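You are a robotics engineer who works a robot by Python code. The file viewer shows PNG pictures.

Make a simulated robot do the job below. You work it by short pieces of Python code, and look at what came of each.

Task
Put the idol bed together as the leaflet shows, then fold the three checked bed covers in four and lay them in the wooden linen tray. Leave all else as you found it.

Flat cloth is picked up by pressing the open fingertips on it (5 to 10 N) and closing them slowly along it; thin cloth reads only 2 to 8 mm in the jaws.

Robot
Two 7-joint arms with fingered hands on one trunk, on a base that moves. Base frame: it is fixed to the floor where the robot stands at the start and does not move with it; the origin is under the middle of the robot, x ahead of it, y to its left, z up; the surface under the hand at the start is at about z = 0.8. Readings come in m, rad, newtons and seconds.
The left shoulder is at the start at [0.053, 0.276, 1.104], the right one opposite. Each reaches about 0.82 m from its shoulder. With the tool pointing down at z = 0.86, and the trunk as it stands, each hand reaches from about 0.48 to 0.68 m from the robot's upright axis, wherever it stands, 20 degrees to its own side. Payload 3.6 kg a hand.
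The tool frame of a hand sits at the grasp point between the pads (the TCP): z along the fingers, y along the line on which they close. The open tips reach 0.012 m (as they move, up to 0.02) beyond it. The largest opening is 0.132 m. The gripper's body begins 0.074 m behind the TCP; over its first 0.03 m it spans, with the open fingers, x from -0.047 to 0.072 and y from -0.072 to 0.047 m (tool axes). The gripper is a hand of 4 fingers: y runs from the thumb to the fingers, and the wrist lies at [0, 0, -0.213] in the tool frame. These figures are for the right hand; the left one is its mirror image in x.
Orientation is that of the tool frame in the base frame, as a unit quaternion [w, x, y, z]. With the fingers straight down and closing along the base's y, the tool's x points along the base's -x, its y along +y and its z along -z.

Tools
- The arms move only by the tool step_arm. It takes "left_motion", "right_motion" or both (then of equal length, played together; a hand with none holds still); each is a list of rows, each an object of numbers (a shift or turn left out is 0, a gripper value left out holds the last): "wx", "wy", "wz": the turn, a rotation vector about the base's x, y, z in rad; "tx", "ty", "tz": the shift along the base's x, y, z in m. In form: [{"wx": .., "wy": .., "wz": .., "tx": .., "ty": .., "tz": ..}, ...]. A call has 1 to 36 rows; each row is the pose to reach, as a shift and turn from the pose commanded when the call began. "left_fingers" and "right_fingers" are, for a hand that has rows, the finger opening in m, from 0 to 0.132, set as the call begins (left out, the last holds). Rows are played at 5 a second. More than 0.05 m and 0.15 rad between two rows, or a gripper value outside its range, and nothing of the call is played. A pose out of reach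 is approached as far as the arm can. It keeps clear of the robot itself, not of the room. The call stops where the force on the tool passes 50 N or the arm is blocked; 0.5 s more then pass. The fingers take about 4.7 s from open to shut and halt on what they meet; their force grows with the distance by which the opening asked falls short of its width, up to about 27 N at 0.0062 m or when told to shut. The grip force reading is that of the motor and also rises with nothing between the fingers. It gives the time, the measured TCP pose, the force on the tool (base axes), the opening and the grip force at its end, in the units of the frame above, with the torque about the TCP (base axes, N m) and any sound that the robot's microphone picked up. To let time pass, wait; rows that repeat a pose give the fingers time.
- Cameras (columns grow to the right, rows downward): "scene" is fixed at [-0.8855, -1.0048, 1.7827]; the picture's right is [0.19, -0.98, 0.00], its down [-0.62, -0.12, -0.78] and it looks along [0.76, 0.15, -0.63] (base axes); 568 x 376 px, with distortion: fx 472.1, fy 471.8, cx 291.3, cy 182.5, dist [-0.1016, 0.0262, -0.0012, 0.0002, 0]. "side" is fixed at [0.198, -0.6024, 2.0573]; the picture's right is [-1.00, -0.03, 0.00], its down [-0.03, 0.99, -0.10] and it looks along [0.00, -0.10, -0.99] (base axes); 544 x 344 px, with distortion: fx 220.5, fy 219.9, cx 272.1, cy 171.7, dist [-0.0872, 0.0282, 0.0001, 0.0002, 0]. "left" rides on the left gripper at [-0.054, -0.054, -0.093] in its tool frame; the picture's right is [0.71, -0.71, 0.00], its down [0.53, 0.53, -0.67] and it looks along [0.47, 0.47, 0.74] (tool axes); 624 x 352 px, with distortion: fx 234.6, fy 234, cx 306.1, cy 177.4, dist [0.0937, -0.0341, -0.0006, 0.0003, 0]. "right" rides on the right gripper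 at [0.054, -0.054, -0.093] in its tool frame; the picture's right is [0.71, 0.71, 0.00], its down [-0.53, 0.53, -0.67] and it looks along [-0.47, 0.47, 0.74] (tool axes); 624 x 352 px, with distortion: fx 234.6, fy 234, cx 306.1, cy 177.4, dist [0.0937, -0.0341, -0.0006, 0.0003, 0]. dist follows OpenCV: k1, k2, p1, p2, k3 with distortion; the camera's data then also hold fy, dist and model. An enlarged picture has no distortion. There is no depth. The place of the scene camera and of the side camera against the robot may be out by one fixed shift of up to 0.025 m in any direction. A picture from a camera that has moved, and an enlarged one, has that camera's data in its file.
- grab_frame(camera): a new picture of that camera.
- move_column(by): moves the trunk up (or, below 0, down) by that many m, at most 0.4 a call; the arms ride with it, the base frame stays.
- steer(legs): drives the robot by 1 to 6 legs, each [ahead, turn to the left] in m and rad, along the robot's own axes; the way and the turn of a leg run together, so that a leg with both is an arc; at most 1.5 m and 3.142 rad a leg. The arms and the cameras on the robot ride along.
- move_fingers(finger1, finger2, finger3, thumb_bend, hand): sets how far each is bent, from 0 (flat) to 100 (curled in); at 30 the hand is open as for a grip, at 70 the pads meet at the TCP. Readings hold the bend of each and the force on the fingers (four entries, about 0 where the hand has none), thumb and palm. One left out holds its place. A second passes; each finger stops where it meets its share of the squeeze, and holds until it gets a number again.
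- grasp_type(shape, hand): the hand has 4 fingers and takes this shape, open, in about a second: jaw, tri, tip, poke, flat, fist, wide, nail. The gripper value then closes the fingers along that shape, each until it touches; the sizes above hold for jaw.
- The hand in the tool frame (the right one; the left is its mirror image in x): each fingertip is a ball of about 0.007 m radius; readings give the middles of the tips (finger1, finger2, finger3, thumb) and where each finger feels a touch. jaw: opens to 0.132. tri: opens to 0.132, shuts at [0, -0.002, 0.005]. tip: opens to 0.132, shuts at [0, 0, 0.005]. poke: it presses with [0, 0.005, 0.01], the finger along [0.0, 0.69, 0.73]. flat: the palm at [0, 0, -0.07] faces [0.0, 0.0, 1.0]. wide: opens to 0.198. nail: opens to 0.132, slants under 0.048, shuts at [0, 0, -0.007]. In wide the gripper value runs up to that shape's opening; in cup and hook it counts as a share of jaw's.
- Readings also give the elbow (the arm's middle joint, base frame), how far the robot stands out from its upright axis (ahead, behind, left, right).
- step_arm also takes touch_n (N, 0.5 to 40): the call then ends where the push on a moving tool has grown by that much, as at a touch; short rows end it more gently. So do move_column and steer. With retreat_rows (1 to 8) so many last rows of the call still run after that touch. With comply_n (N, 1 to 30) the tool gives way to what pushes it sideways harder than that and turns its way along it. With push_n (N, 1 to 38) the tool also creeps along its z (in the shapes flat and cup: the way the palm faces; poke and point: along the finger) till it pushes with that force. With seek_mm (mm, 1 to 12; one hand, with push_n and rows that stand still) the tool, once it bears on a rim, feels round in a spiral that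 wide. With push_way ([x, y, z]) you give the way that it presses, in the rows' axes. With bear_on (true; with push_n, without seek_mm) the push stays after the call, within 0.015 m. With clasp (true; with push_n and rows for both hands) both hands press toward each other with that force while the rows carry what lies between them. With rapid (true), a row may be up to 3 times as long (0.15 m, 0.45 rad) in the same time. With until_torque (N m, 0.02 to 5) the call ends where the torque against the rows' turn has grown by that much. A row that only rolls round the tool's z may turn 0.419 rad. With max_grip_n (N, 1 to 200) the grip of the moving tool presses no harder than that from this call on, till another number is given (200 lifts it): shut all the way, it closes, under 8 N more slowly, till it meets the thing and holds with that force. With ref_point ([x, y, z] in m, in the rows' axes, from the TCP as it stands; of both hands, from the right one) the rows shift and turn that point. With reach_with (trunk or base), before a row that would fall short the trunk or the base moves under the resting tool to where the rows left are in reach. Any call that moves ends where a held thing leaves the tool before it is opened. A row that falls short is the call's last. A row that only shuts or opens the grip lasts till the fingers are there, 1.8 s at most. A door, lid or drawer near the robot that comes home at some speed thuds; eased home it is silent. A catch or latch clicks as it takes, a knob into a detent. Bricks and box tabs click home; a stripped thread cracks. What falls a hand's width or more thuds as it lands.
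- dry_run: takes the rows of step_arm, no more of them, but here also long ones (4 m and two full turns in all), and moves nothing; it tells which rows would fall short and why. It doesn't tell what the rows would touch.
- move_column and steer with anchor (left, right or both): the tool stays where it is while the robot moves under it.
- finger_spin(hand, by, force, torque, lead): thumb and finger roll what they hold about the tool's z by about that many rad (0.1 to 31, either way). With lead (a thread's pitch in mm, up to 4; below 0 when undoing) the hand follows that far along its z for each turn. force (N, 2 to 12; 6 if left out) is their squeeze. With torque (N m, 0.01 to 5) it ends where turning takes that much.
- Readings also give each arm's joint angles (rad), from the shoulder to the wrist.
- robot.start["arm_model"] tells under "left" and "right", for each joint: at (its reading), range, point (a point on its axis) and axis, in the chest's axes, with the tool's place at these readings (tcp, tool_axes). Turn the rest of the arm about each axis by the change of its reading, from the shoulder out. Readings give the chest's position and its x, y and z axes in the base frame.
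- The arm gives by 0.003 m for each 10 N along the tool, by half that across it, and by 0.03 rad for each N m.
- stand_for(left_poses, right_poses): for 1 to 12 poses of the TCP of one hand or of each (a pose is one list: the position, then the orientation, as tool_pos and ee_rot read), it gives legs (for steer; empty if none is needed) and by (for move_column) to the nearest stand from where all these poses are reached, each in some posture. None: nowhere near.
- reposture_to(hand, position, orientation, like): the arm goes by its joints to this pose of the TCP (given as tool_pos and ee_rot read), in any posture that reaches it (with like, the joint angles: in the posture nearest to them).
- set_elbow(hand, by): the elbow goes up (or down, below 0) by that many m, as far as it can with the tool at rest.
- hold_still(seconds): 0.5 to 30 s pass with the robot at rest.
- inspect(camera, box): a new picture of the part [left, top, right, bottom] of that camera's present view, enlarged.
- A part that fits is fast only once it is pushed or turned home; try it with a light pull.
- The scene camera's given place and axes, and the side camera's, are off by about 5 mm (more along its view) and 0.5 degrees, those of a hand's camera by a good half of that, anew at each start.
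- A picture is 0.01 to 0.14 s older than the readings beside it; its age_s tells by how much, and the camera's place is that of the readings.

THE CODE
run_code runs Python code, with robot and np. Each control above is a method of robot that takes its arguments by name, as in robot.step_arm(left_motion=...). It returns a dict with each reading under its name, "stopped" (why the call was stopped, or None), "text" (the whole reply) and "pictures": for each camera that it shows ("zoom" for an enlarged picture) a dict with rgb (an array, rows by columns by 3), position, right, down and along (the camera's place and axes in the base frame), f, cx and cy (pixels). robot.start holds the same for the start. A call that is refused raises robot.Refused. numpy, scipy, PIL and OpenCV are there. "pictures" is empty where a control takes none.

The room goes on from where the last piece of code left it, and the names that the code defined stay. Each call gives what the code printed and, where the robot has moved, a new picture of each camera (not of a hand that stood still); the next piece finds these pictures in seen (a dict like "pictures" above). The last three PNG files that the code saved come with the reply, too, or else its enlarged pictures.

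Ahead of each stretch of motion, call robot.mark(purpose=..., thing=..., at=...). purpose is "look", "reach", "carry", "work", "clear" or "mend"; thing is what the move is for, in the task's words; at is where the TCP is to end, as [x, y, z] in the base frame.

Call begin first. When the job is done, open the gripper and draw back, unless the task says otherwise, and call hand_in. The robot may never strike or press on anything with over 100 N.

Request:
begin()

```text
The code runs in /workdir/runs/start0.
t: 0.0
left_tool_pos: [0.3464, -0.0644, 0.9691]
left_ee_rot: [0.001, 0.002, 1.0, -0.003]
left_force: [0.0, 0.0, 0.0]
left_torque: [0.0, 0.0, 0.0]
left_opening: 0.1319
left_grip_force: 0.1
left_shape: jaw
left_bend: [30.0, 30.0, 30.0, 30.0]
left_finger forces: [0.0, 0.0, 0.1, 0.0, 0.0, 0.0]
left_fingertips: [[-0.0736, 0.0001, 0.0044], [0.0001, 0.0736, 0.0051], [0.0729, 0.0007, 0.0049], [-0.0013, -0.073, 0.0055]]
left_joint angles: [1.686, 0.241, -1.054, 1.628, -1.524, 1.777, 0.152]
left_elbow: [0.361, 0.219, 1.122]
right_tool_pos: [0.3332, -0.3488, 1.0526]
right_ee_rot: [0.002, 0.002, 1.0, 0.002]
right_force: [0.0, 0.0, 0.0]
right_torque: [0.0, 0.0, 0.0]
right_opening: 0.1319
right_grip_force: 0.0
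right_shape: jaw
right_bend: [30.0, 30.0, 30.0, 30.0]
right_finger forces: [0.0, 0.0, 0.0, 0.1, 0.0, 0.0]
right_fingertips: [[0.0727, -0.0003, 0.0047], [-0.0008, 0.0719, 0.005], [-0.072, 0.0, 0.0041], [0.0, -0.0733, 0.0049]]
right_joint angles: [1.714, 1.693, -1.178, 2.176, 2.068, -1.71, -0.654]
right_elbow: [0.138, -0.5581, 1.211]
trunk travel left (down, up): [-0.361, 0.315]
robot x, y, heading: [0.001, -0.0007, -0.001]
stands out: [0.43, 0.25, 0.35, 0.63]
chest position: [0.0126, 0.0001, 1.0838]
chest axes: [[0.9984, 0.0002, -0.0573], [-0.0002, 1.0, 0.0001], [0.0573, -0.0001, 0.9984]]
at 0 s; pictures: scene, right, left, side
```

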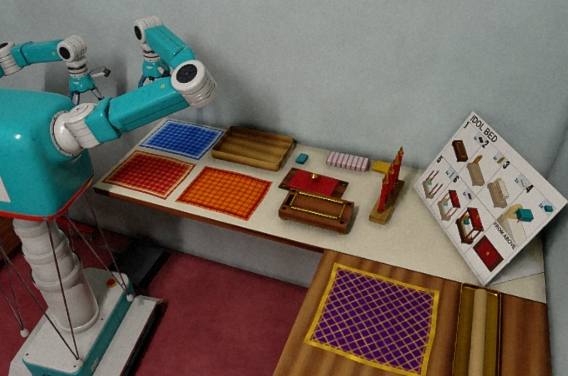

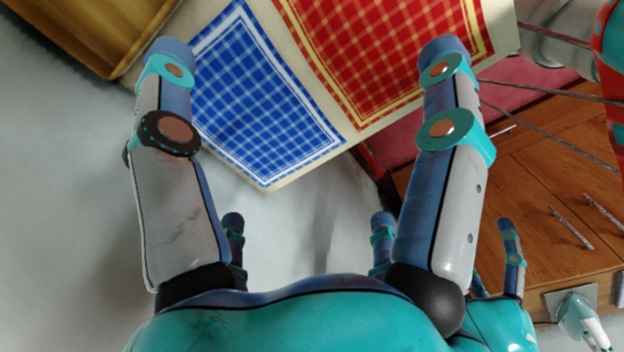

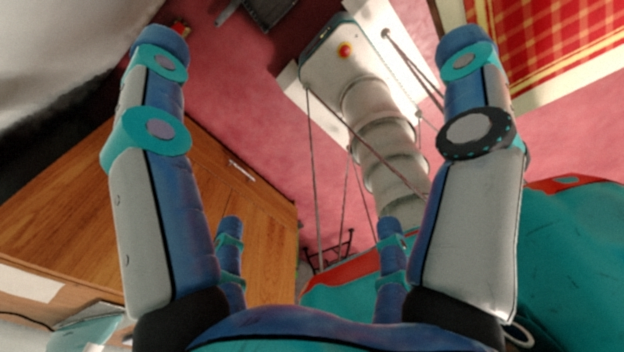

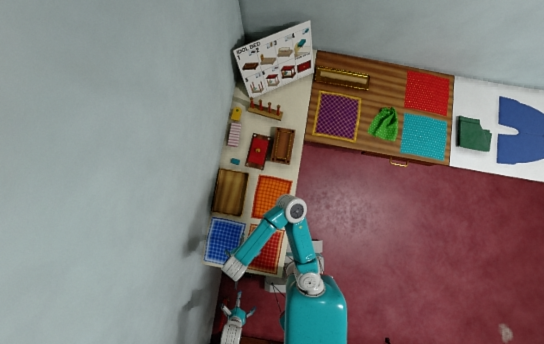

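```python
from PIL import Image
print(robot.start.keys())
def save(p,name):
    Image.fromarray(p['rgb']).save(name)
r=robot.inspect(camera='scene',box=[410,105,568,290]); print(r.keys(), r['pictures'].keys()); z=r['pictures']['zoom']; print(z['rgb'].shape, {k:v for k,v in z.items() if k!='rgb'}); save(z,'leaf.png')
r=robot.inspect(camera='scene',box=[265,130,425,245]); save(r['pictures']['zoom'],'parts.png')
r=robot.inspect(camera='side',box=[215,85,305,175]); save(r['pictures']['zoom'],'parts2.png')
```

```text
dict_keys(['stopped', 'text', 't', 'left_tool_pos', 'left_ee_rot', 'left_force', 'left_torque', 'left_opening', 'left_grip_force', 'left_shape', 'left_bend', 'left_finger forces', 'left_fingertips', 'left_joint angles', 'left_elbow', 'right_tool_pos', 'right_ee_rot', 'right_force', 'right_torque', 'right_opening', 'right_grip_force', 'right_shape', 'right_bend', 'right_finger forces', 'right_fingertips', 'right_joint angles', 'right_elbow', 'trunk travel left (down, up)', 'robot x, y, heading', 'stands out', 'chest position', 'chest axes', 'pictures', 'arm_model'])
dict_keys(['stopped', 'text', '1.96 times; it has an f, cx and cy of its own', 'pictures']) dict_keys(['zoom'])
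(377, 568, 3) {'position': array([-0.8855, -1.0048,  1.7827]), 'right': array([ 0.1937, -0.9811,  0.    ]), 'down': array([-0.6163, -0.1217, -0.778 ]), 'along': array([ 0.7633,  0.1507, -0.6282]), 'f': 924.0, 'cx': -40.9, 'cy': 156.9, 'age_s': 0.081}
at 0 s; pictures: leaf.png, parts.png, parts2.png
```

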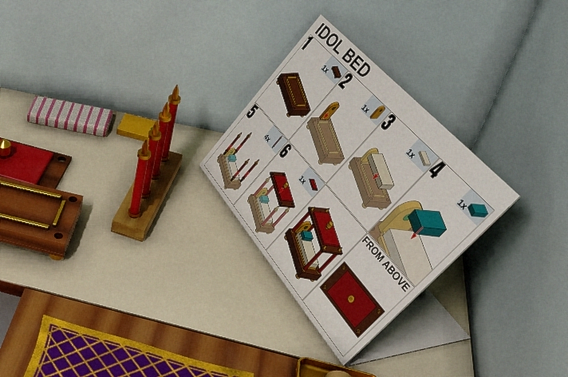

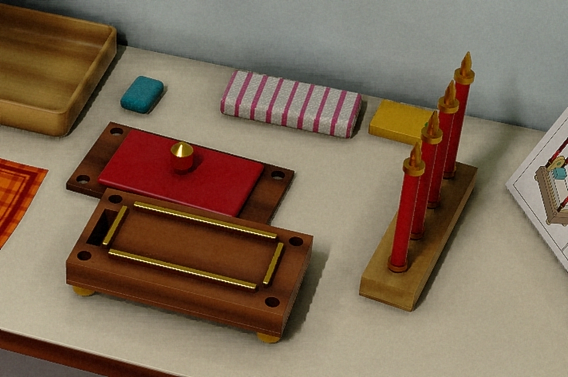

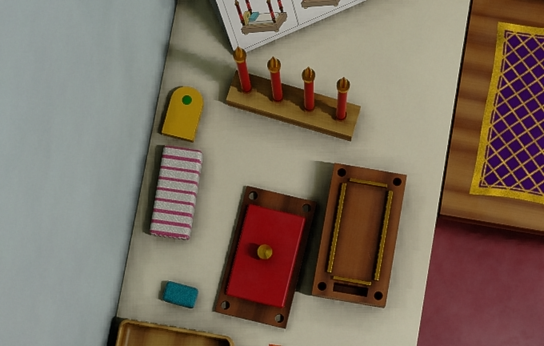

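```python
def zoom(cam,box,name=None,scale=2):
    r=robot.inspect(camera=cam,box=box); z=r['pictures']['zoom']
    if name:
        im=Image.fromarray(z['rgb']); im=im.resize((im.width*scale,im.height*scale),Image.LANCZOS); im.save(name)
    return z
z=zoom('side',[232,17,316,100],'l1.png')
z=zoom('scene',[440,115,534,177],'l2.png')
z=zoom('scene',[465,165,565,232],'l3.png')
```

```text
at 0 s; pictures: l1.png, l2.png, l3.png
```

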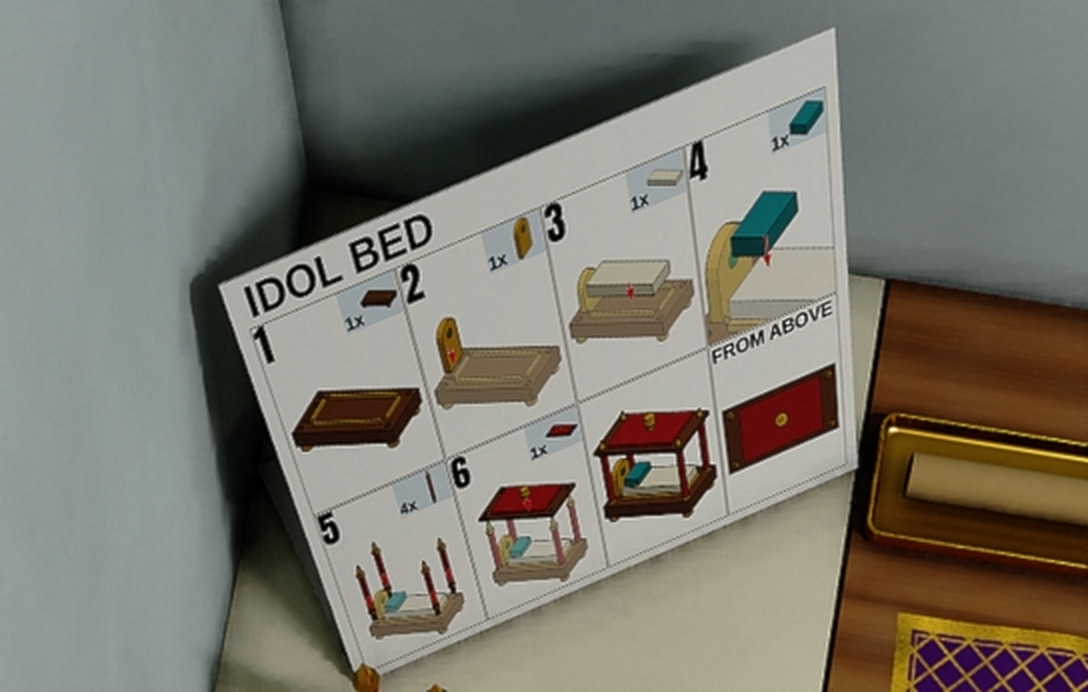

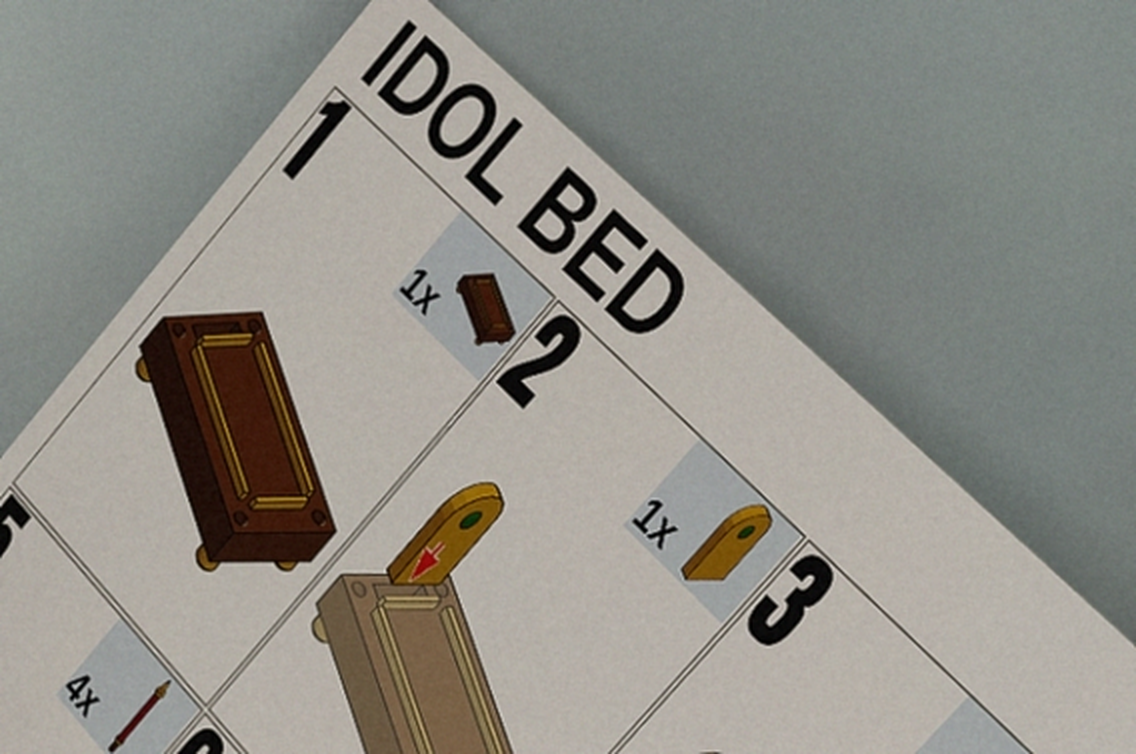

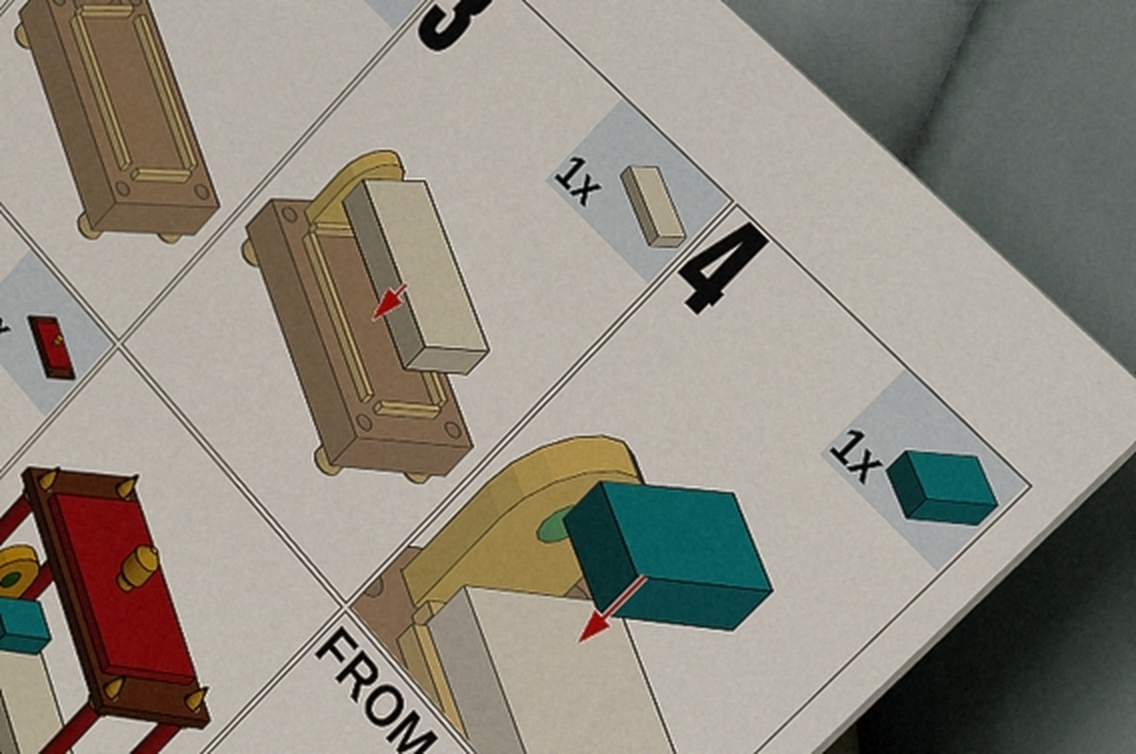

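```python
z=zoom('scene',[410,160,504,222],'l1.png')
z=zoom('scene',[435,200,529,270],'l2.png')
z=zoom('side',[245,40,315,90],'l3.png')
```

```text
at 0 s; pictures: l1.png, l2.png, l3.png
```

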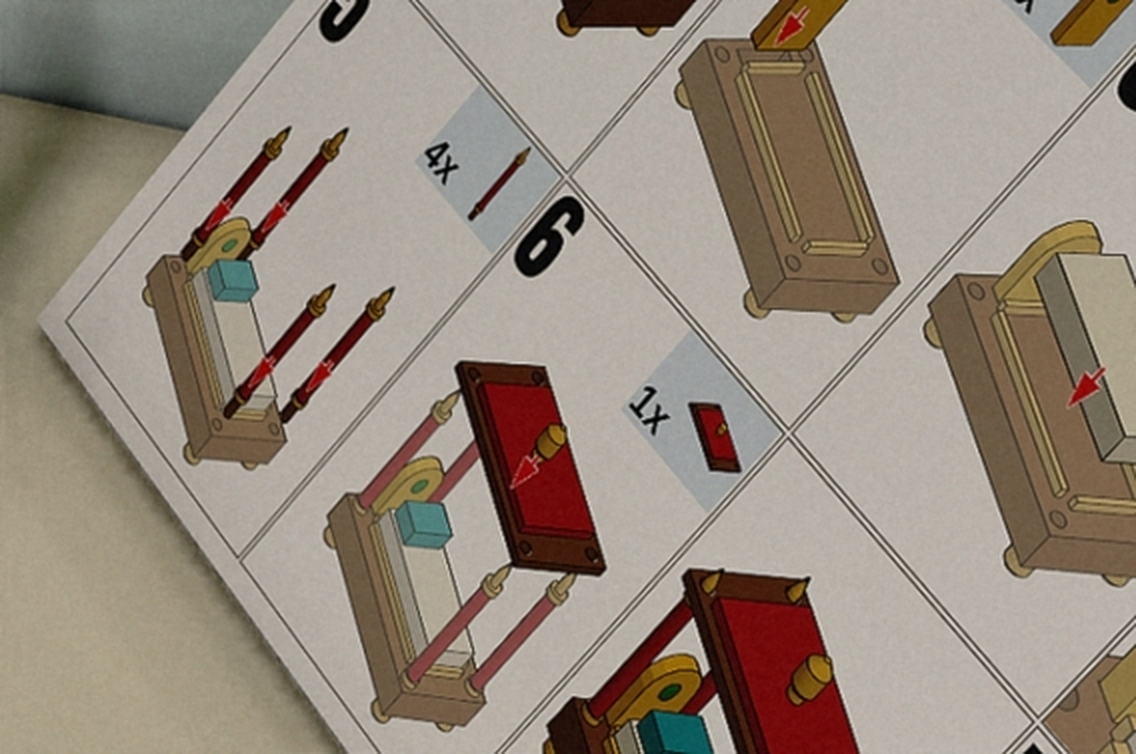

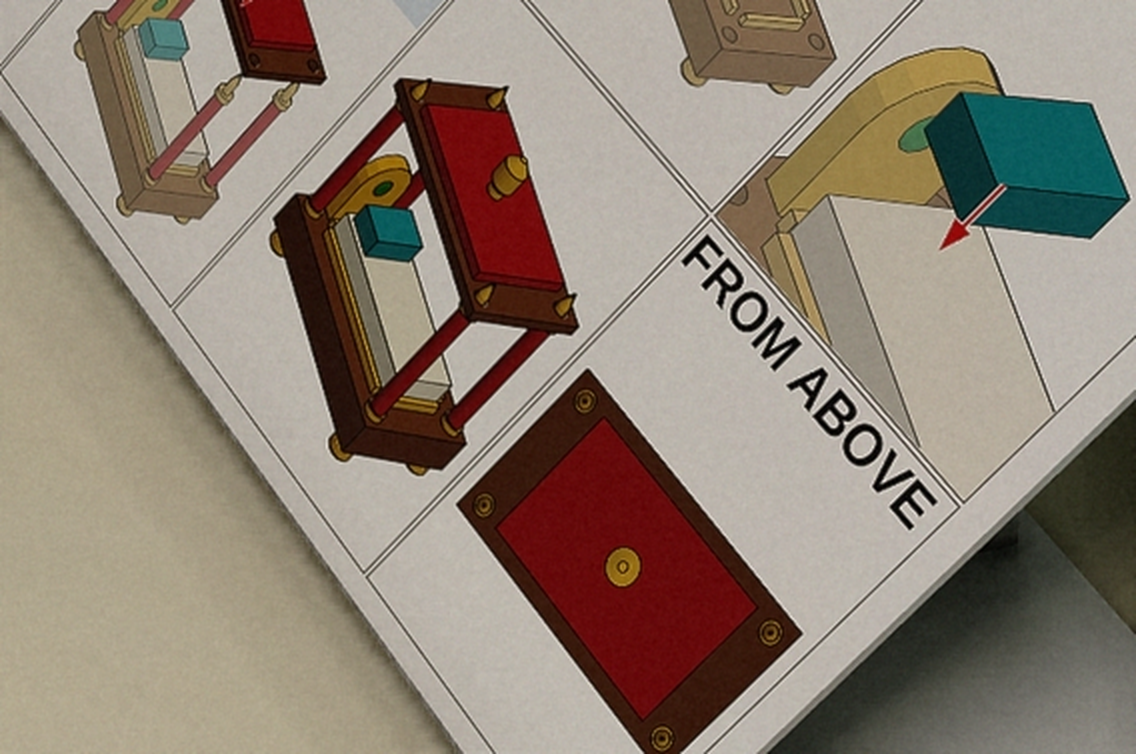

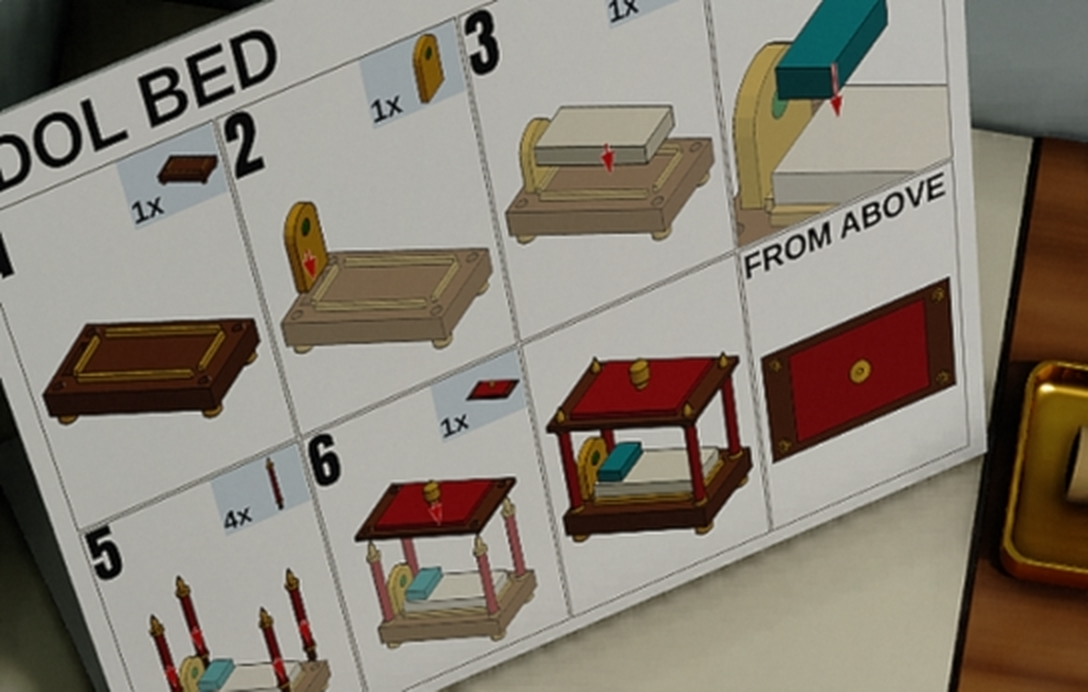

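```python
Z={}
Z['s_bed']=zoom('scene',[270,165,364,238],'l1.png')
Z['s_post']=zoom('scene',[340,140,420,228],'l2.png')
Z['s_mat']=zoom('scene',[290,135,400,185],'l3.png')
for k,z in Z.items(): print(k,{a:b for a,b in z.items() if a!='rgb'})
```

```text
s_bed {'position': array([-0.8855, -1.0048,  1.7827]), 'right': array([ 0.1937, -0.9811,  0.    ]), 'down': array([-0.6163, -0.1217, -0.778 ]), 'along': array([ 0.7633,  0.1507, -0.6282]), 'f': 2425.0, 'cx': 151.3, 'cy': 90.1, 'age_s': 0.081}
s_post {'position': array([-0.8855, -1.0048,  1.7827]), 'right': array([ 0.1937, -0.9811,  0.    ]), 'down': array([-0.6163, -0.1217, -0.778 ]), 'along': array([ 0.7633,  0.1507, -0.6282]), 'f': 2002.5, 'cx': -94.9, 'cy': 181.5, 'age_s': 0.081}
s_mat {'position': array([-0.8855, -1.0048,  1.7827]), 'right': array([ 0.1937, -0.9811,  0.    ]), 'down': array([-0.6163, -0.1217, -0.778 ]), 'along': array([ 0.7633,  0.1507, -0.6282]), 'f': 2422.4, 'cx': 6.6, 'cy': 304.2, 'age_s': 0.081}
at 0 s; pictures: l1.png, l2.png, l3.png
```

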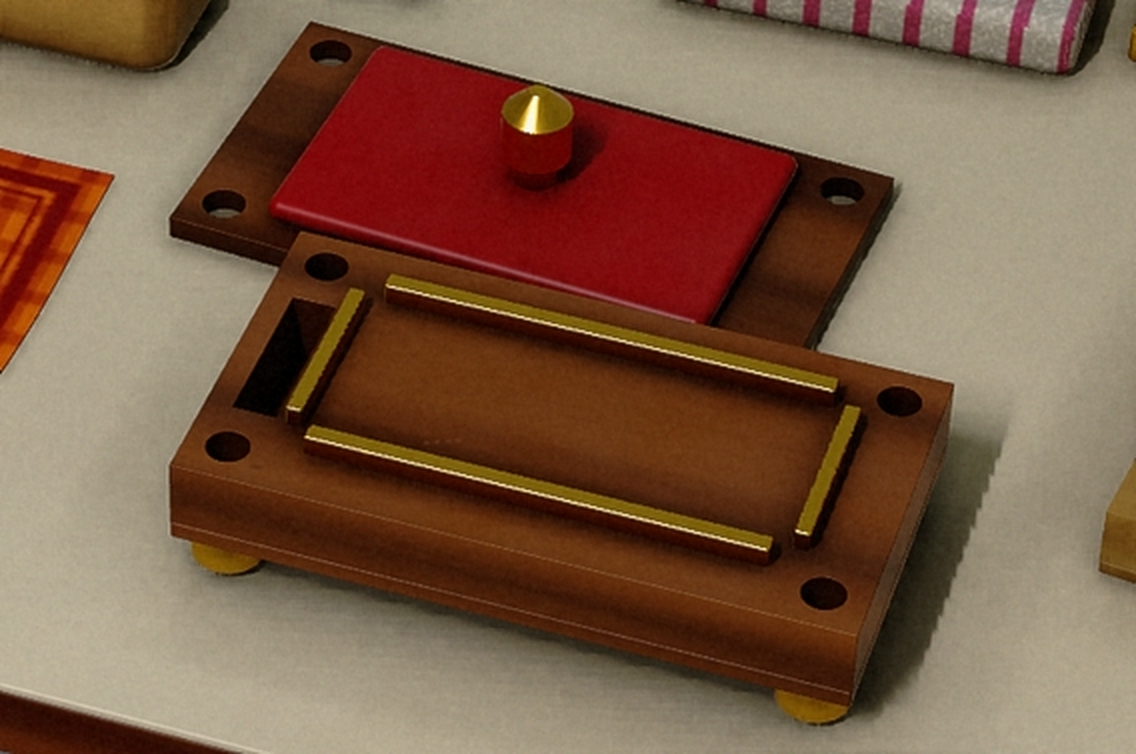

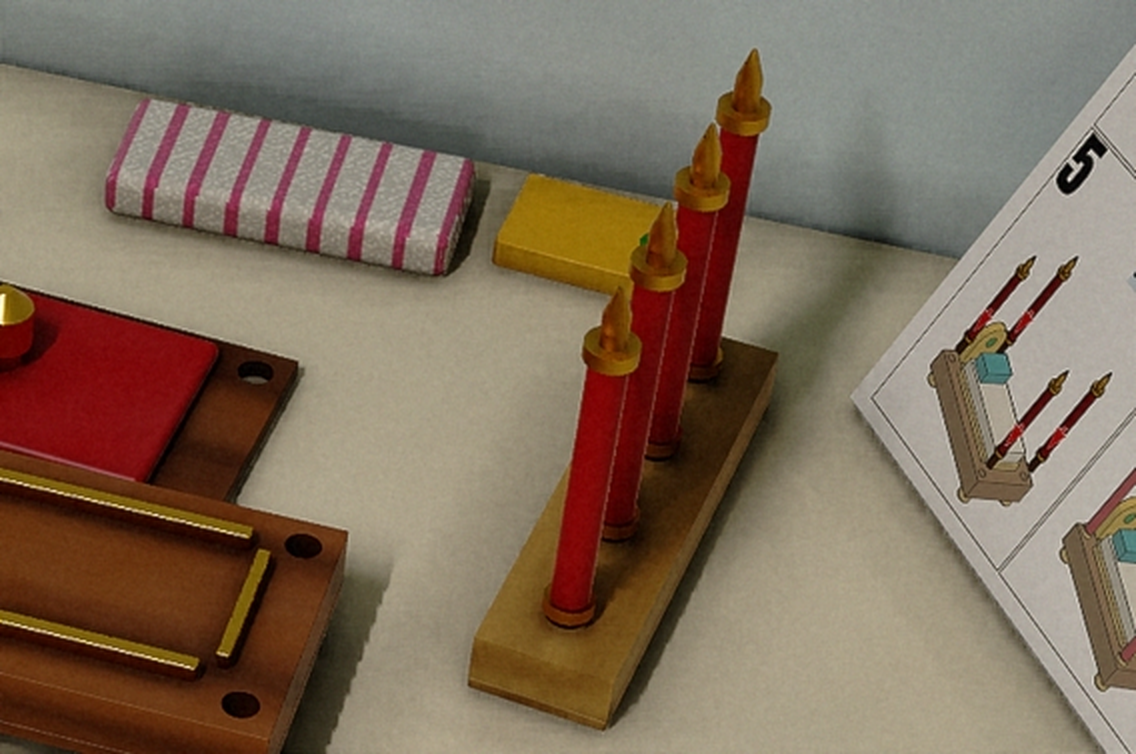

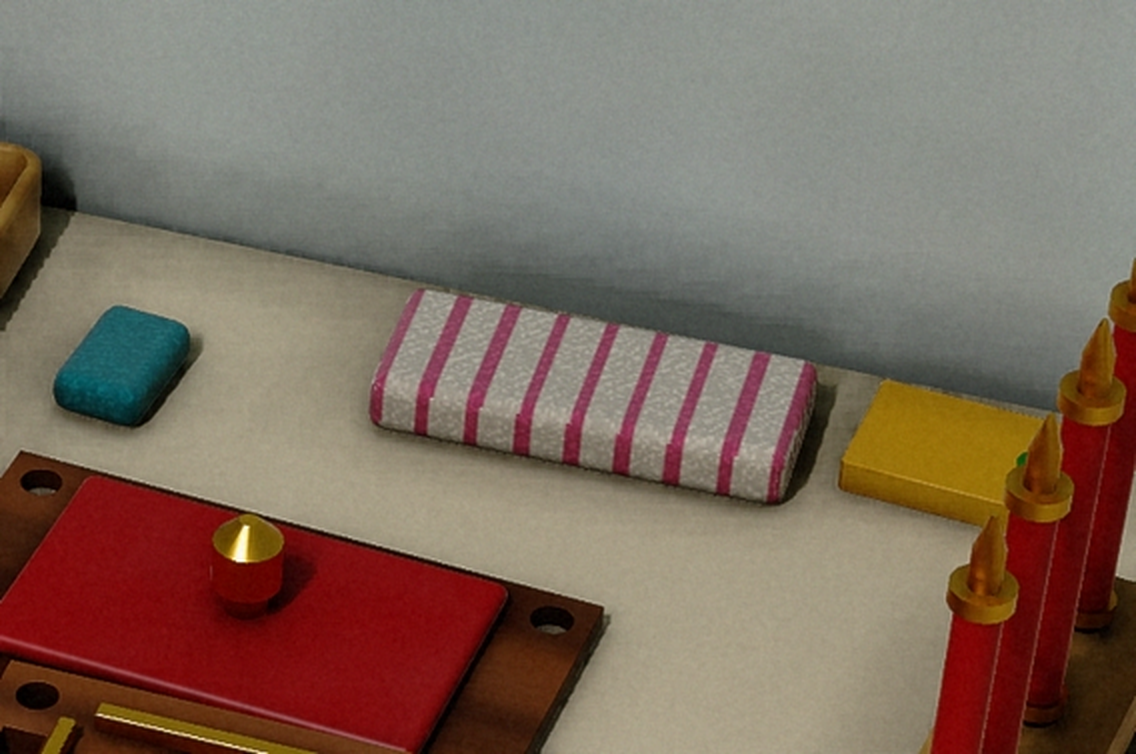

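```python
Z['t_bed']=zoom('side',[225,120,305,175],'l1.png')
Z['t_post']=zoom('side',[215,90,300,148],'l2.png')
Z['t_cov']=zoom('side',[195,160,305,280],'l3.png')
for k,z in Z.items(): print(k,{a:b for a,b in z.items() if a!='rgb'})
print(robot.start['arm_model'])
```

```text
s_bed {'position': array([-0.8855, -1.0048,  1.7827]), 'right': array([ 0.1937, -0.9811,  0.    ]), 'down': array([-0.6163, -0.1217, -0.778 ]), 'along': array([ 0.7633,  0.1507, -0.6282]), 'f': 2425.0, 'cx': 151.3, 'cy': 90.1, 'age_s': 0.081}
s_post {'position': array([-0.8855, -1.0048,  1.7827]), 'right': array([ 0.1937, -0.9811,  0.    ]), 'down': array([-0.6163, -0.1217, -0.778 ]), 'along': array([ 0.7633,  0.1507, -0.6282]), 'f': 2002.5, 'cx': -94.9, 'cy': 181.5, 'age_s': 0.081}
s_mat {'position': array([-0.8855, -1.0048,  1.7827]), 'right': array([ 0.1937, -0.9811,  0.    ]), 'down': array([-0.6163, -0.1217, -0.778 ]), 'along': array([ 0.7633,  0.1507, -0.6282]), 'f': 2422.4, 'cx': 6.6, 'cy': 304.2, 'age_s': 0.081}
t_bed {'position': array([ 0.198 , -0.6024,  2.0573]), 'right': array([-0.9994, -0.0337,  0.    ]), 'down': array([-0.0335,  0.994 , -0.1044]), 'along': array([ 0.0035, -0.1044, -0.9945]), 'f': 1370.2, 'cx': 316.6, 'cy': 325.0, 'age_s': 0.09}
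t_post {'position': array([ 0.198 , -0.6024,  2.0573]), 'right': array([-0.9994, -0.0337,  0.    ]), 'down': array([-0.0335,  0.994 , -0.1044]), 'along': array([ 0.0035, -0.1044, -0.9945]), 'f': 1278.5, 'cx': 358.5, 'cy': 483.3, 'age_s': 0.09}
t_cov {'position': array([ 0.198 , -0.6024,  2.0573]), 'right': array([-0.9994, -0.0337,  0.    ]), 'down': array([-0.0335,  0.994 , -0.1044]), 'along': array([ 0.0035, -0.1044, -0.9945]), 'f': 615.9, 'cx': 336.0, 'cy': 33.1, 'age_s': 0.09}
{'left': {'at': [1.68651, 0.24086, -1.05418, 1.62909, -1.5242, 1.77622, 0.15184], 'range': [[-1.15192, 2.96706], [-0.40143, 2.56563], [-2.56563, 2.56563], [0.03491, 2.51327], [-2.86234, 2.86234], [-2.00713, 2.00713], [-3.00197, 3.00197]], 'point': [[0.019, 0.2146, 0.0014], [0.039, 0.276, 0.0229], [0.1318, 0.2676, 0.0316], [0.3452, 0.2195, 0.0581], [0.3586, 0.1262, 0.0796], [0.3261, -0.0629, 0.119], [0.3294, -0.0632, 0.064]], 'axis': [[0.0002, -0.9554, -0.2955], [-0.1163, -0.2935, 0.9489], [-0.9915, 0.0905, -0.0935], [0.0723, -0.2148, -0.974], [0.1657, 0.9655, -0.2007], [0.9858, -0.1568, 0.0598], [-0.0596, 0.0063, 0.9982]], 'slides': [False, False, False, False, False, False, False], 'tcp': [0.3388, -0.0642, -0.0936], 'tool_axes': [[-0.9982, 0.0057, -0.0596], [0.006, 1.0, -0.006], [0.0596, -0.0063, -0.9982]]}, 'right': {'at': [1.71322, 1.69367, -1.1774, 2.17712, 2.06822, -1.7113, -0.65485], 'range': [[-1.15192, 2.96706], [-0.40143, 2.56563], [-2.56563, 2.56563], [0.03491, 2.51327], [-2.86234, 2.86234], [-2.00713, 2.00713], [-3.00197, 3.00197]], 'point': [[0.019, -0.2145, 0.0015], [0.0389, -0.2758, 0.0234], [0.0552, -0.3631, 0.0529], [0.1179, -0.5579, 0.1345], [0.191, -0.5031, 0.166], [0.3075, -0.3497, 0.2014], [0.3109, -0.3495, 0.1465]], 'axis': [[-0.0002, -0.9553, 0.2956], [0.1428, -0.2926, -0.9455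], [0.1741, -0.933, 0.315], [-0.5054, 0.1899, 0.8417], [0.5953, 0.7829, 0.1808], [0.7901, -0.6113, 0.0453], [0.0613, 0.0052, -0.9981]], 'slides': [False, False, False, False, False, False, False], 'tcp': [0.3206, -0.3486, -0.0111], 'tool_axes': [[-0.9981, 0.0028, -0.0613], [0.0025, 1.0, 0.0053], [0.0613, 0.0052, -0.9981]]}}
at 0 s; pictures: l1.png, l2.png, l3.png
```

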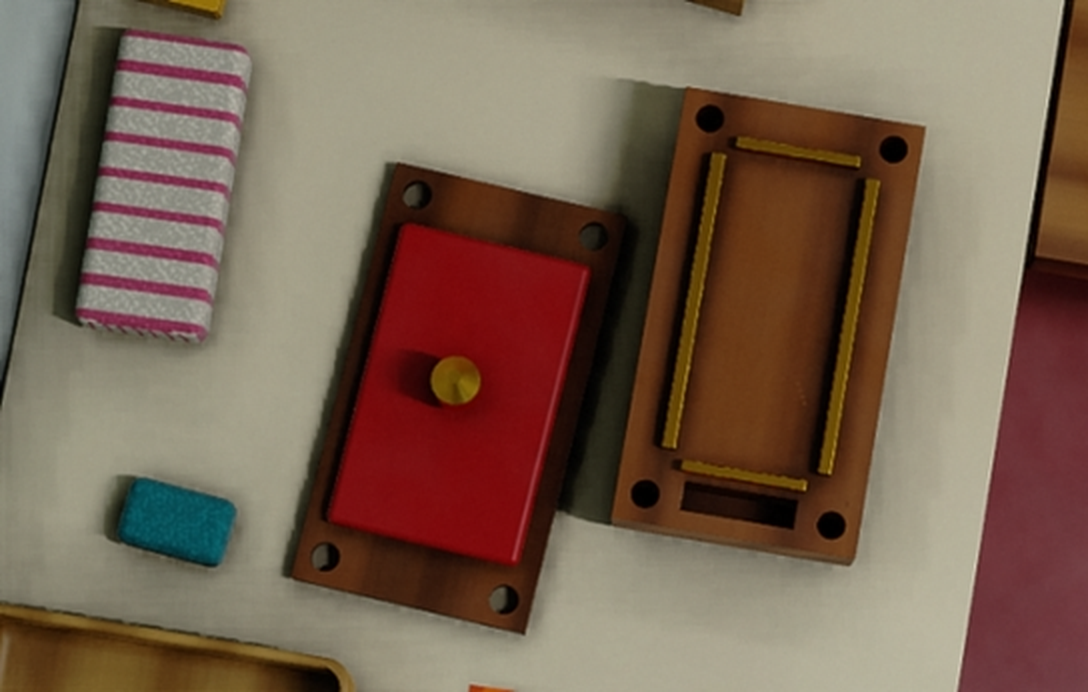

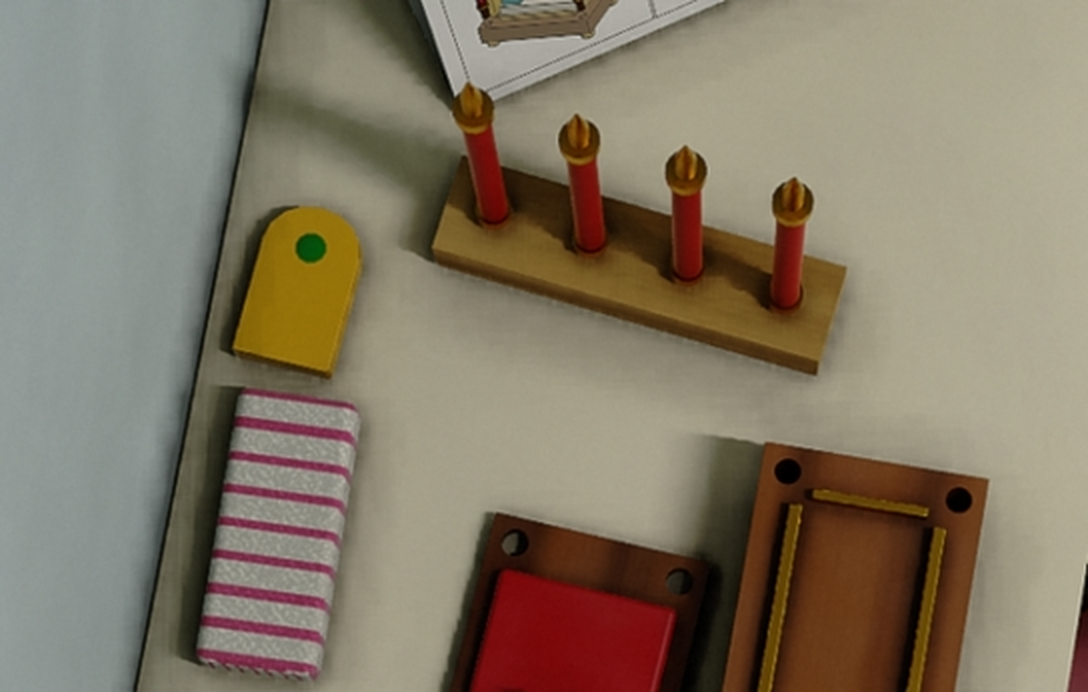

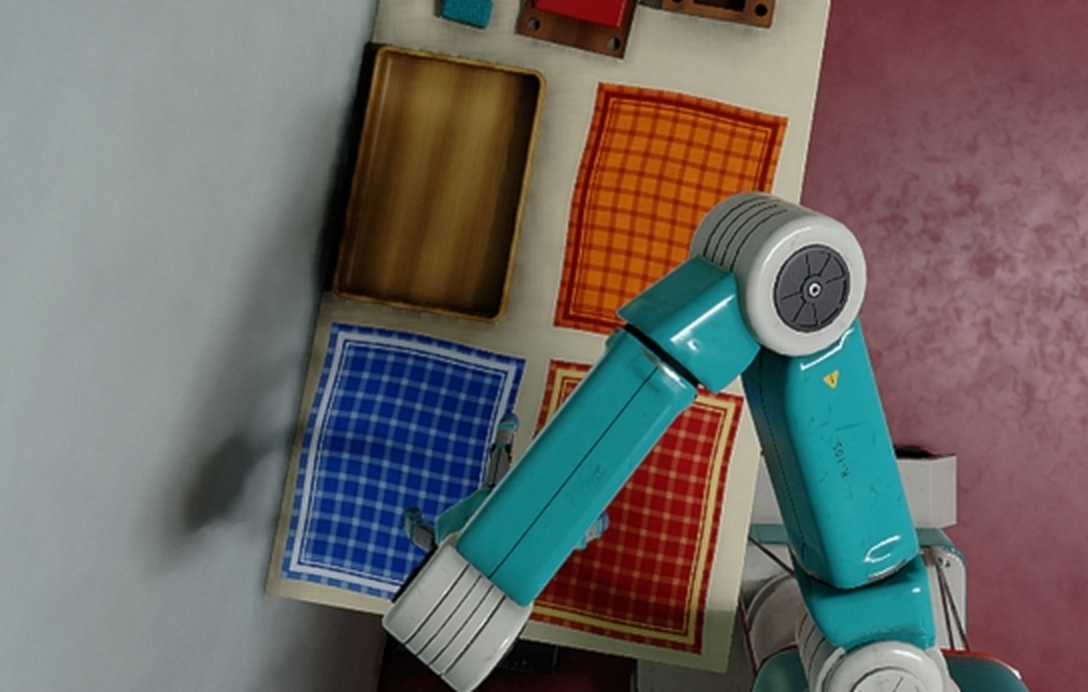

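```python
import cv2
from scipy.spatial.transform import Rotation as Rot
from scipy.optimize import least_squares
np.set_printoptions(precision=4,suppress=True,linewidth=150)
def ray(p,u,v,s=1):
    # (u,v) in picture enlarged s times
    u=(u+0.5)/s-0.5; v=(v+0.5)/s-0.5
    x=(u-p['cx'])/p['f']; y=(v-p['cy'])/p.get('fy',p['f'])
    if 'dist' in p and p['dist'] is not None:
        q=cv2.undistortPoints(np.array([[[x,y]]],float),np.eye(3),np.array(p['dist'],float))[0,0]; x,y=q
    d=np.array(p['along'])+x*np.array(p['right'])+y*np.array(p['down'])
    return np.array(p['position'],float),d/np.linalg.norm(d)
def onz(p,u,v,z,s=1):
    o,d=ray(p,u,v,s); return o+d*(z-o[2])/d[2]
def tri(rays):
    A=np.zeros((3,3));b=np.zeros(3)
    for o,d in rays:
        M=np.eye(3)-np.outer(d,d);A+=M;b+=M@o
    x=np.linalg.solve(A,b)
    return x,max(np.linalg.norm(np.cross(x-o,d)) for o,d in rays)
def proj(p,X,s=1):
    X=np.atleast_2d(X)-np.array(p['position'])
    x=X@p['right']/(X@p['along']);y=X@p['down']/(X@p['along'])
    if 'dist' in p and p['dist'] is not None:
        k1,k2,p1,p2,k3=p['dist'];r2=x*x+y*y;k=1+k1*r2+k2*r2**2+k3*r2**3
        x,y=x*k+2*p1*x*y+p2*(r2+2*x*x),y*k+p1*(r2+2*y*y)+2*p2*x*y
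    return np.stack([(x*p['f']+p['cx']+.5)*s-.5,(y*p.get('fy',p['f'])+p['cy']+.5)*s-.5],1)
M={ 'hole_HW':(('s_bed',326,267),('t_bed',645,493)),
'hole_HN':(('s_bed',227,446),('t_bed',831,525)),
'hole_FW':(('s_bed',899,401),('t_bed',709,118)),
'hole_FN':(('s_bed',823,593),('t_bed',893,149)),
'c_FW':(('s_bed',954,383),('t_bed',686,87)),
'c_FN':(('s_bed',857,636),('t_bed',925,127)),
'can_HW':(('s_bed',330,52),('t_bed',324,556)),
'can_HN':(('s_bed',224,203),('t_bed',504,599)),
'can_FW':(('s_bed',842,190),('t_bed',416,194)),
'knob':(('s_bed',537,88),('t_bed',455,378)),
'p1':(('s_post',621,285),('t_post',794,178)),
'p2':(('s_post',669,202),('t_post',686,146)),
'p3':(('s_post',713,123),('t_post',577,114)),
'p4':(('s_post',755,48),('t_post',469,82)),
'hb_bl':(('s_post',531,173),('t_post',233,347)),
'hb_br':(('s_post',497,236),('t_post',331,371)),
'rack':(('s_post',610,726),('t_post',846,275)),
'rack2':(('s_post',469,686),('t_post',815,375)),
'slotW':(('s_bed',293,298),('t_bed',680,510)),
'slotN':(('s_bed',233,407),('t_bed',794,529)),
'pillow':(('s_mat',122,350),('t_bed',177,521)),
}
P={}
for k,v in M.items():
    P[k],e=tri([ray(Z[a],u,w,2) for a,u,w in v]); print(k,P[k],round(e,4))
print({k:v for k,v in robot.start['pictures']['right'].items() if k!='rgb'})
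```

```text
hole_HW [ 0.1994 -0.798   0.8582] 0.0005
hole_HN [ 0.1166 -0.786   0.858 ] 0.0011
hole_FW [ 0.1764 -0.9706  0.8546] 0.0003
hole_FN [ 0.093  -0.9585  0.8545] 0.0008
c_FW [ 0.1873 -0.9851  0.8544] 0.0001
c_FN [ 0.0788 -0.9695  0.8537] 0.0008
can_HW [ 0.3443 -0.7705  0.8255] 0.0004
can_HN [ 0.2618 -0.7531  0.8256] 0.0
can_FW [ 0.3101 -0.941   0.8217] 0.0006
knob [ 0.2853 -0.8463  0.8669] 0.0007
p1 [ 0.1801 -1.0639  0.9807] 0.0003
p2 [ 0.228  -1.0773  0.9812] 0.001
p3 [ 0.2763 -1.0905  0.9815] 0.0013
p4 [ 0.3243 -1.1037  0.982 ] 0.0016
hb_bl [ 0.4542 -1.0355  0.8246] 0.0018
hb_br [ 0.4045 -1.0242  0.8277] 0.0022
rack [ 0.1493 -1.0837  0.8145] 0.0012
rack2 [ 0.1635 -1.0336  0.8108] 0.0002
slotW [ 0.1837 -0.7911  0.858 ] 0.0004
slotN [ 0.133  -0.784   0.8581] 0.0007
pillow [ 0.411  -0.7843  0.8321] 0.0015
{'position': array([ 0.2791, -0.4034,  1.1452]), 'right': array([-0.7057,  0.7085,  0.0022]), 'down': array([0.5252, 0.521 , 0.6728]), 'along': array([ 0.4756,  0.476 , -0.7398]), 'f': 234.6, 'cx': 306.1, 'cy': 177.4, 'fy': 234.0, 'dist': array([ 0.0937, -0.0341, -0.0006,  0.0003,  0.    ]), 'model': 'radial', 'age_s': 0.096}
at 0 s; pictures: none, as the robot has not moved
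```

```python
Z['s_cov']=zoom('scene',[85,110,300,235],'l1.png')
Z['s_base']=zoom('scene',[0,180,340,376],'l2.png')
Z['t_all']=zoom('side',[150,100,544,344],'l3.png')
```

```text
at 0 s; pictures: l1.png, l2.png, l3.png
```

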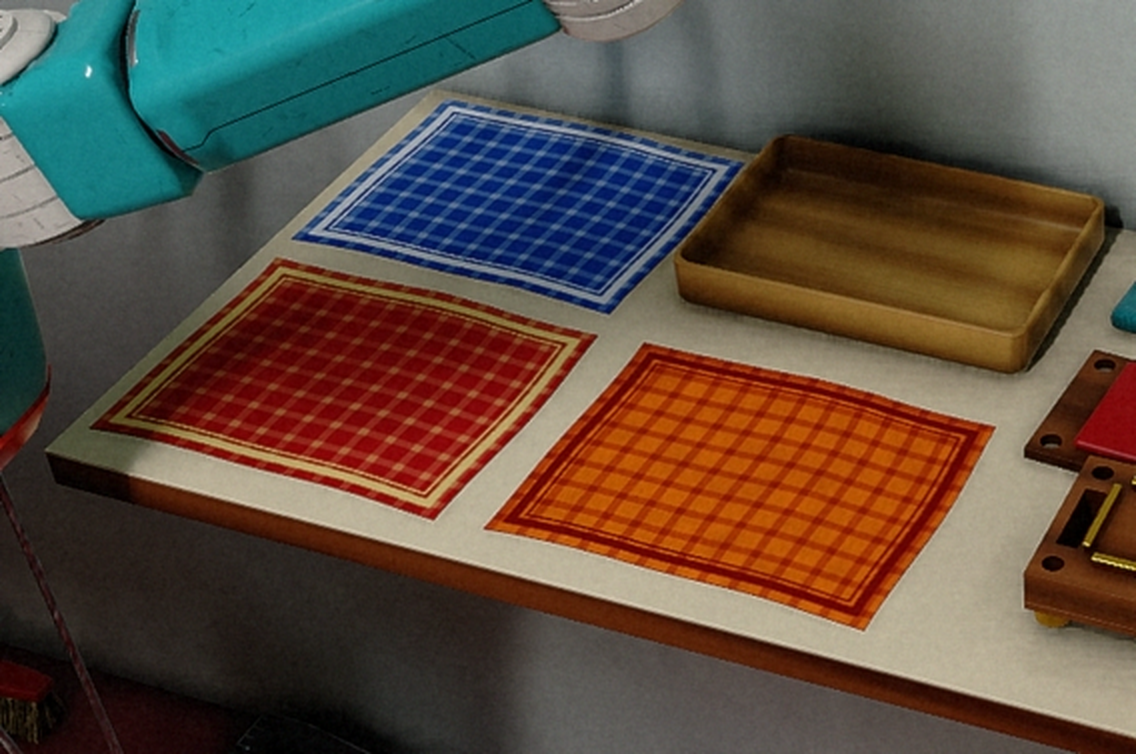

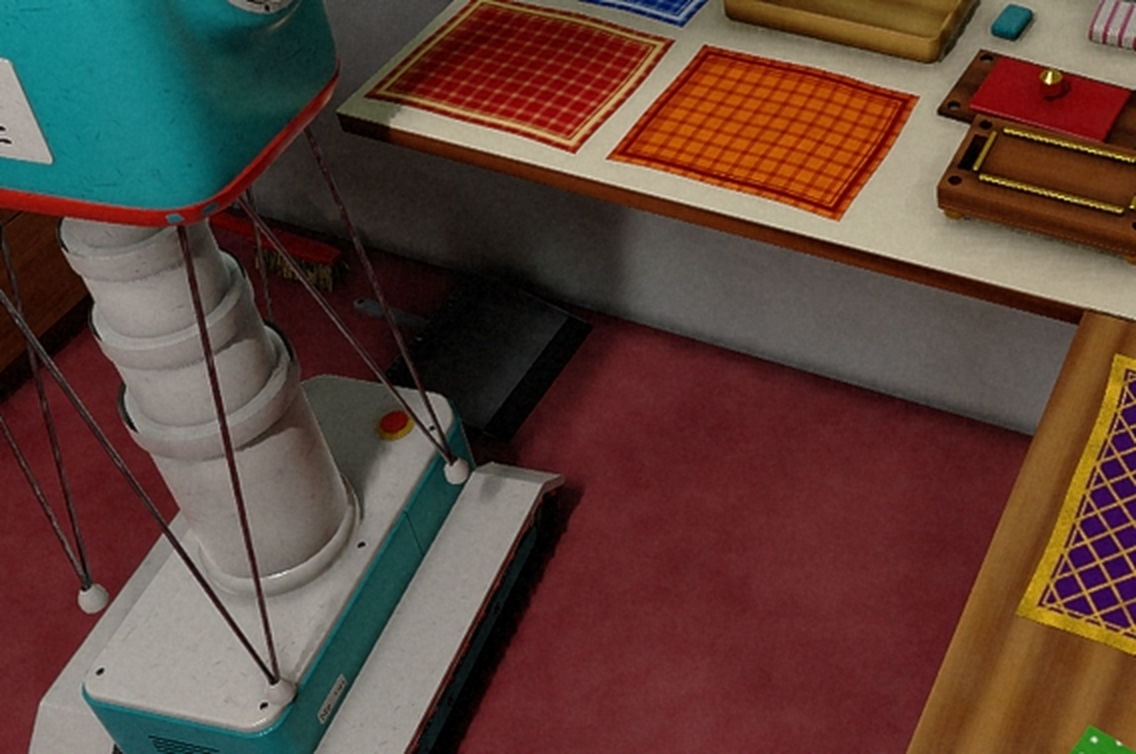

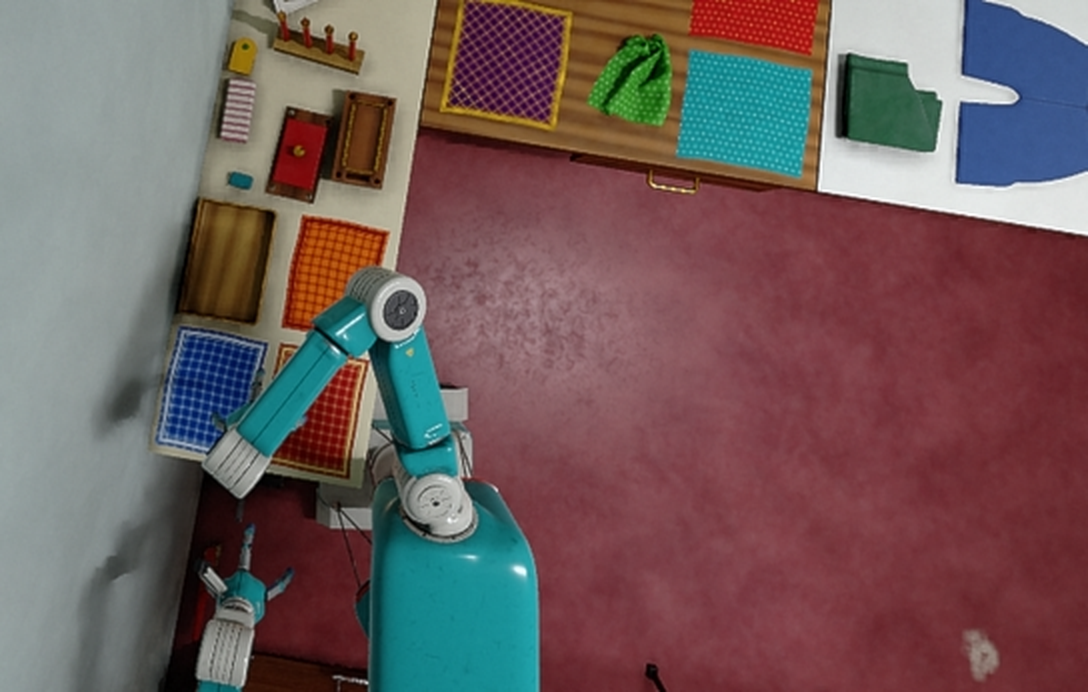

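```python
Z['r0']=zoom('right',[170,0,400,200],'l1.png')
Z['r1']=zoom('right',[330,0,560,150],'l2.png')
M={'blue_WL':(('s_cov',441,98),('t_cov',280,578)),
'blue_NR':(('s_cov',611,315),('t_cov',526,359)),
'red_WR':(('s_cov',598,336),('t_cov',549,360)),
'red_NR':(('s_cov',433,520),('t_cov',742,394)),
'red_NL':(('s_cov',90,428),('t_cov',698,654)),
'or_WL':(('s_cov',644,343),('t_cov',555,325)),
'or_WR':(('s_cov',995,427),('t_cov',599,82)),
'or_NR':(('s_cov',864,630),('t_cov',787,118)),
'tab_NL':(('s_cov',45,451),('t_cov',727,672)),
'tab_WL':(('s_cov',436,90),('t_cov',265,594)),
'tray_NR':(('s_cov',1022,343),('t_cov',544,76)),
'tray_NL':(('s_cov',677,258),('t_cov',500,318)),
'tray_WR':(('s_cov',1101,200),('t_cov',382,47)),
'tray_WL':(('s_cov',780,138),('t_cov',334,287)),
}
for k,v in M.items():
    P[k],e=tri([ray(Z[a],u,w,2) for a,u,w in v]); print(k,P[k],round(e,4))
for nm,(u,v) in dict(t2a=(419,127),t2b=(818,191),t2c=(1086,236),handle=(672,192),dr=(570,161),tabe=(436,0)).items(): print(nm,onz(Z['t_all'],u,v,0.81,2))
for nm,(u,v) in dict(trackFR=(563,480),trackR2=(430,745),bodyFR=(450,400),bodyFL=(310,378),bodyBR=(270,725),bodyBL=(85,695)).items(): print(nm,onz(Z['s_base'],u,v,0.15,2),onz(Z['s_base'],u,v,0.25,2))
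for nm,(u,v) in dict(dust1=(590,322),dust2=(508,440),dust3=(360,305),wall1=(1030,437),wall2=(640,325)).items(): print(nm,onz(Z['s_base'],u,v,0.0,2))
```

```text
blue_WL [ 0.5617 -0.2256  0.8316] 0.0002
blue_NR [ 0.3366 -0.4386  0.8236] 0.0002
red_WR [ 0.3139 -0.438   0.8227] 0.0001
red_NR [ 0.1218 -0.4082  0.8217] 0.0037
red_NL [ 0.1578 -0.1649  0.8256] 0.0026
or_WL [ 0.3091 -0.472   0.8255] 0.0004
or_WR [ 0.2759 -0.7141  0.8192] 0.0002
or_NR [ 0.0846 -0.6828  0.8168] 0.0018
tab_NL [ 0.1298 -0.1503  0.8273] 0.0023
tab_WL [ 0.577  -0.2117  0.828 ] 0.0024
tray_NR [ 0.3295 -0.718   0.8458] 0.002
tray_NL [ 0.3591 -0.481   0.8599] 0.0001
tray_WR [ 0.4888 -0.7394  0.8541] 0.0009
tray_WL [ 0.5203 -0.5035  0.8561] 0.001
t2a [ 0.0245 -0.9201  0.81  ]
t2b [-0.8577 -0.8057  0.81  ]
t2c [-1.4381 -0.7259  0.81  ]
handle [-0.5358 -0.7926  0.81  ]
dr [-0.3117 -0.8544  0.81  ]
tabe [-0.0089 -1.2177  0.81  ]
trackFR [ 0.2069 -0.2309  0.15  ] [ 0.14   -0.2783  0.25  ]
trackR2 [-0.1625 -0.2303  0.15  ] [-0.2067 -0.2777  0.25  ]
bodyFR [ 0.3027 -0.0226  0.15  ] [ 0.23   -0.0828  0.25  ]
bodyFL [0.3012 0.189  0.15  ] [0.2285 0.1158 0.25  ]
bodyBR [-0.1759 -0.0398  0.15  ] [-0.2194 -0.0989  0.25  ]
bodyBL [-0.1843  0.1911  0.15  ] [-0.2272  0.1179  0.25  ]
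dust1 [ 0.6025 -0.0783  0.    ]
dust2 [ 0.3587 -0.0512  0.    ]
dust3 [0.5653 0.3008 0.    ]
wall1 [ 0.5133 -0.806   0.    ]
wall2 [ 0.6119 -0.159   0.    ]
at 0 s; pictures: l1.png, l2.png
```

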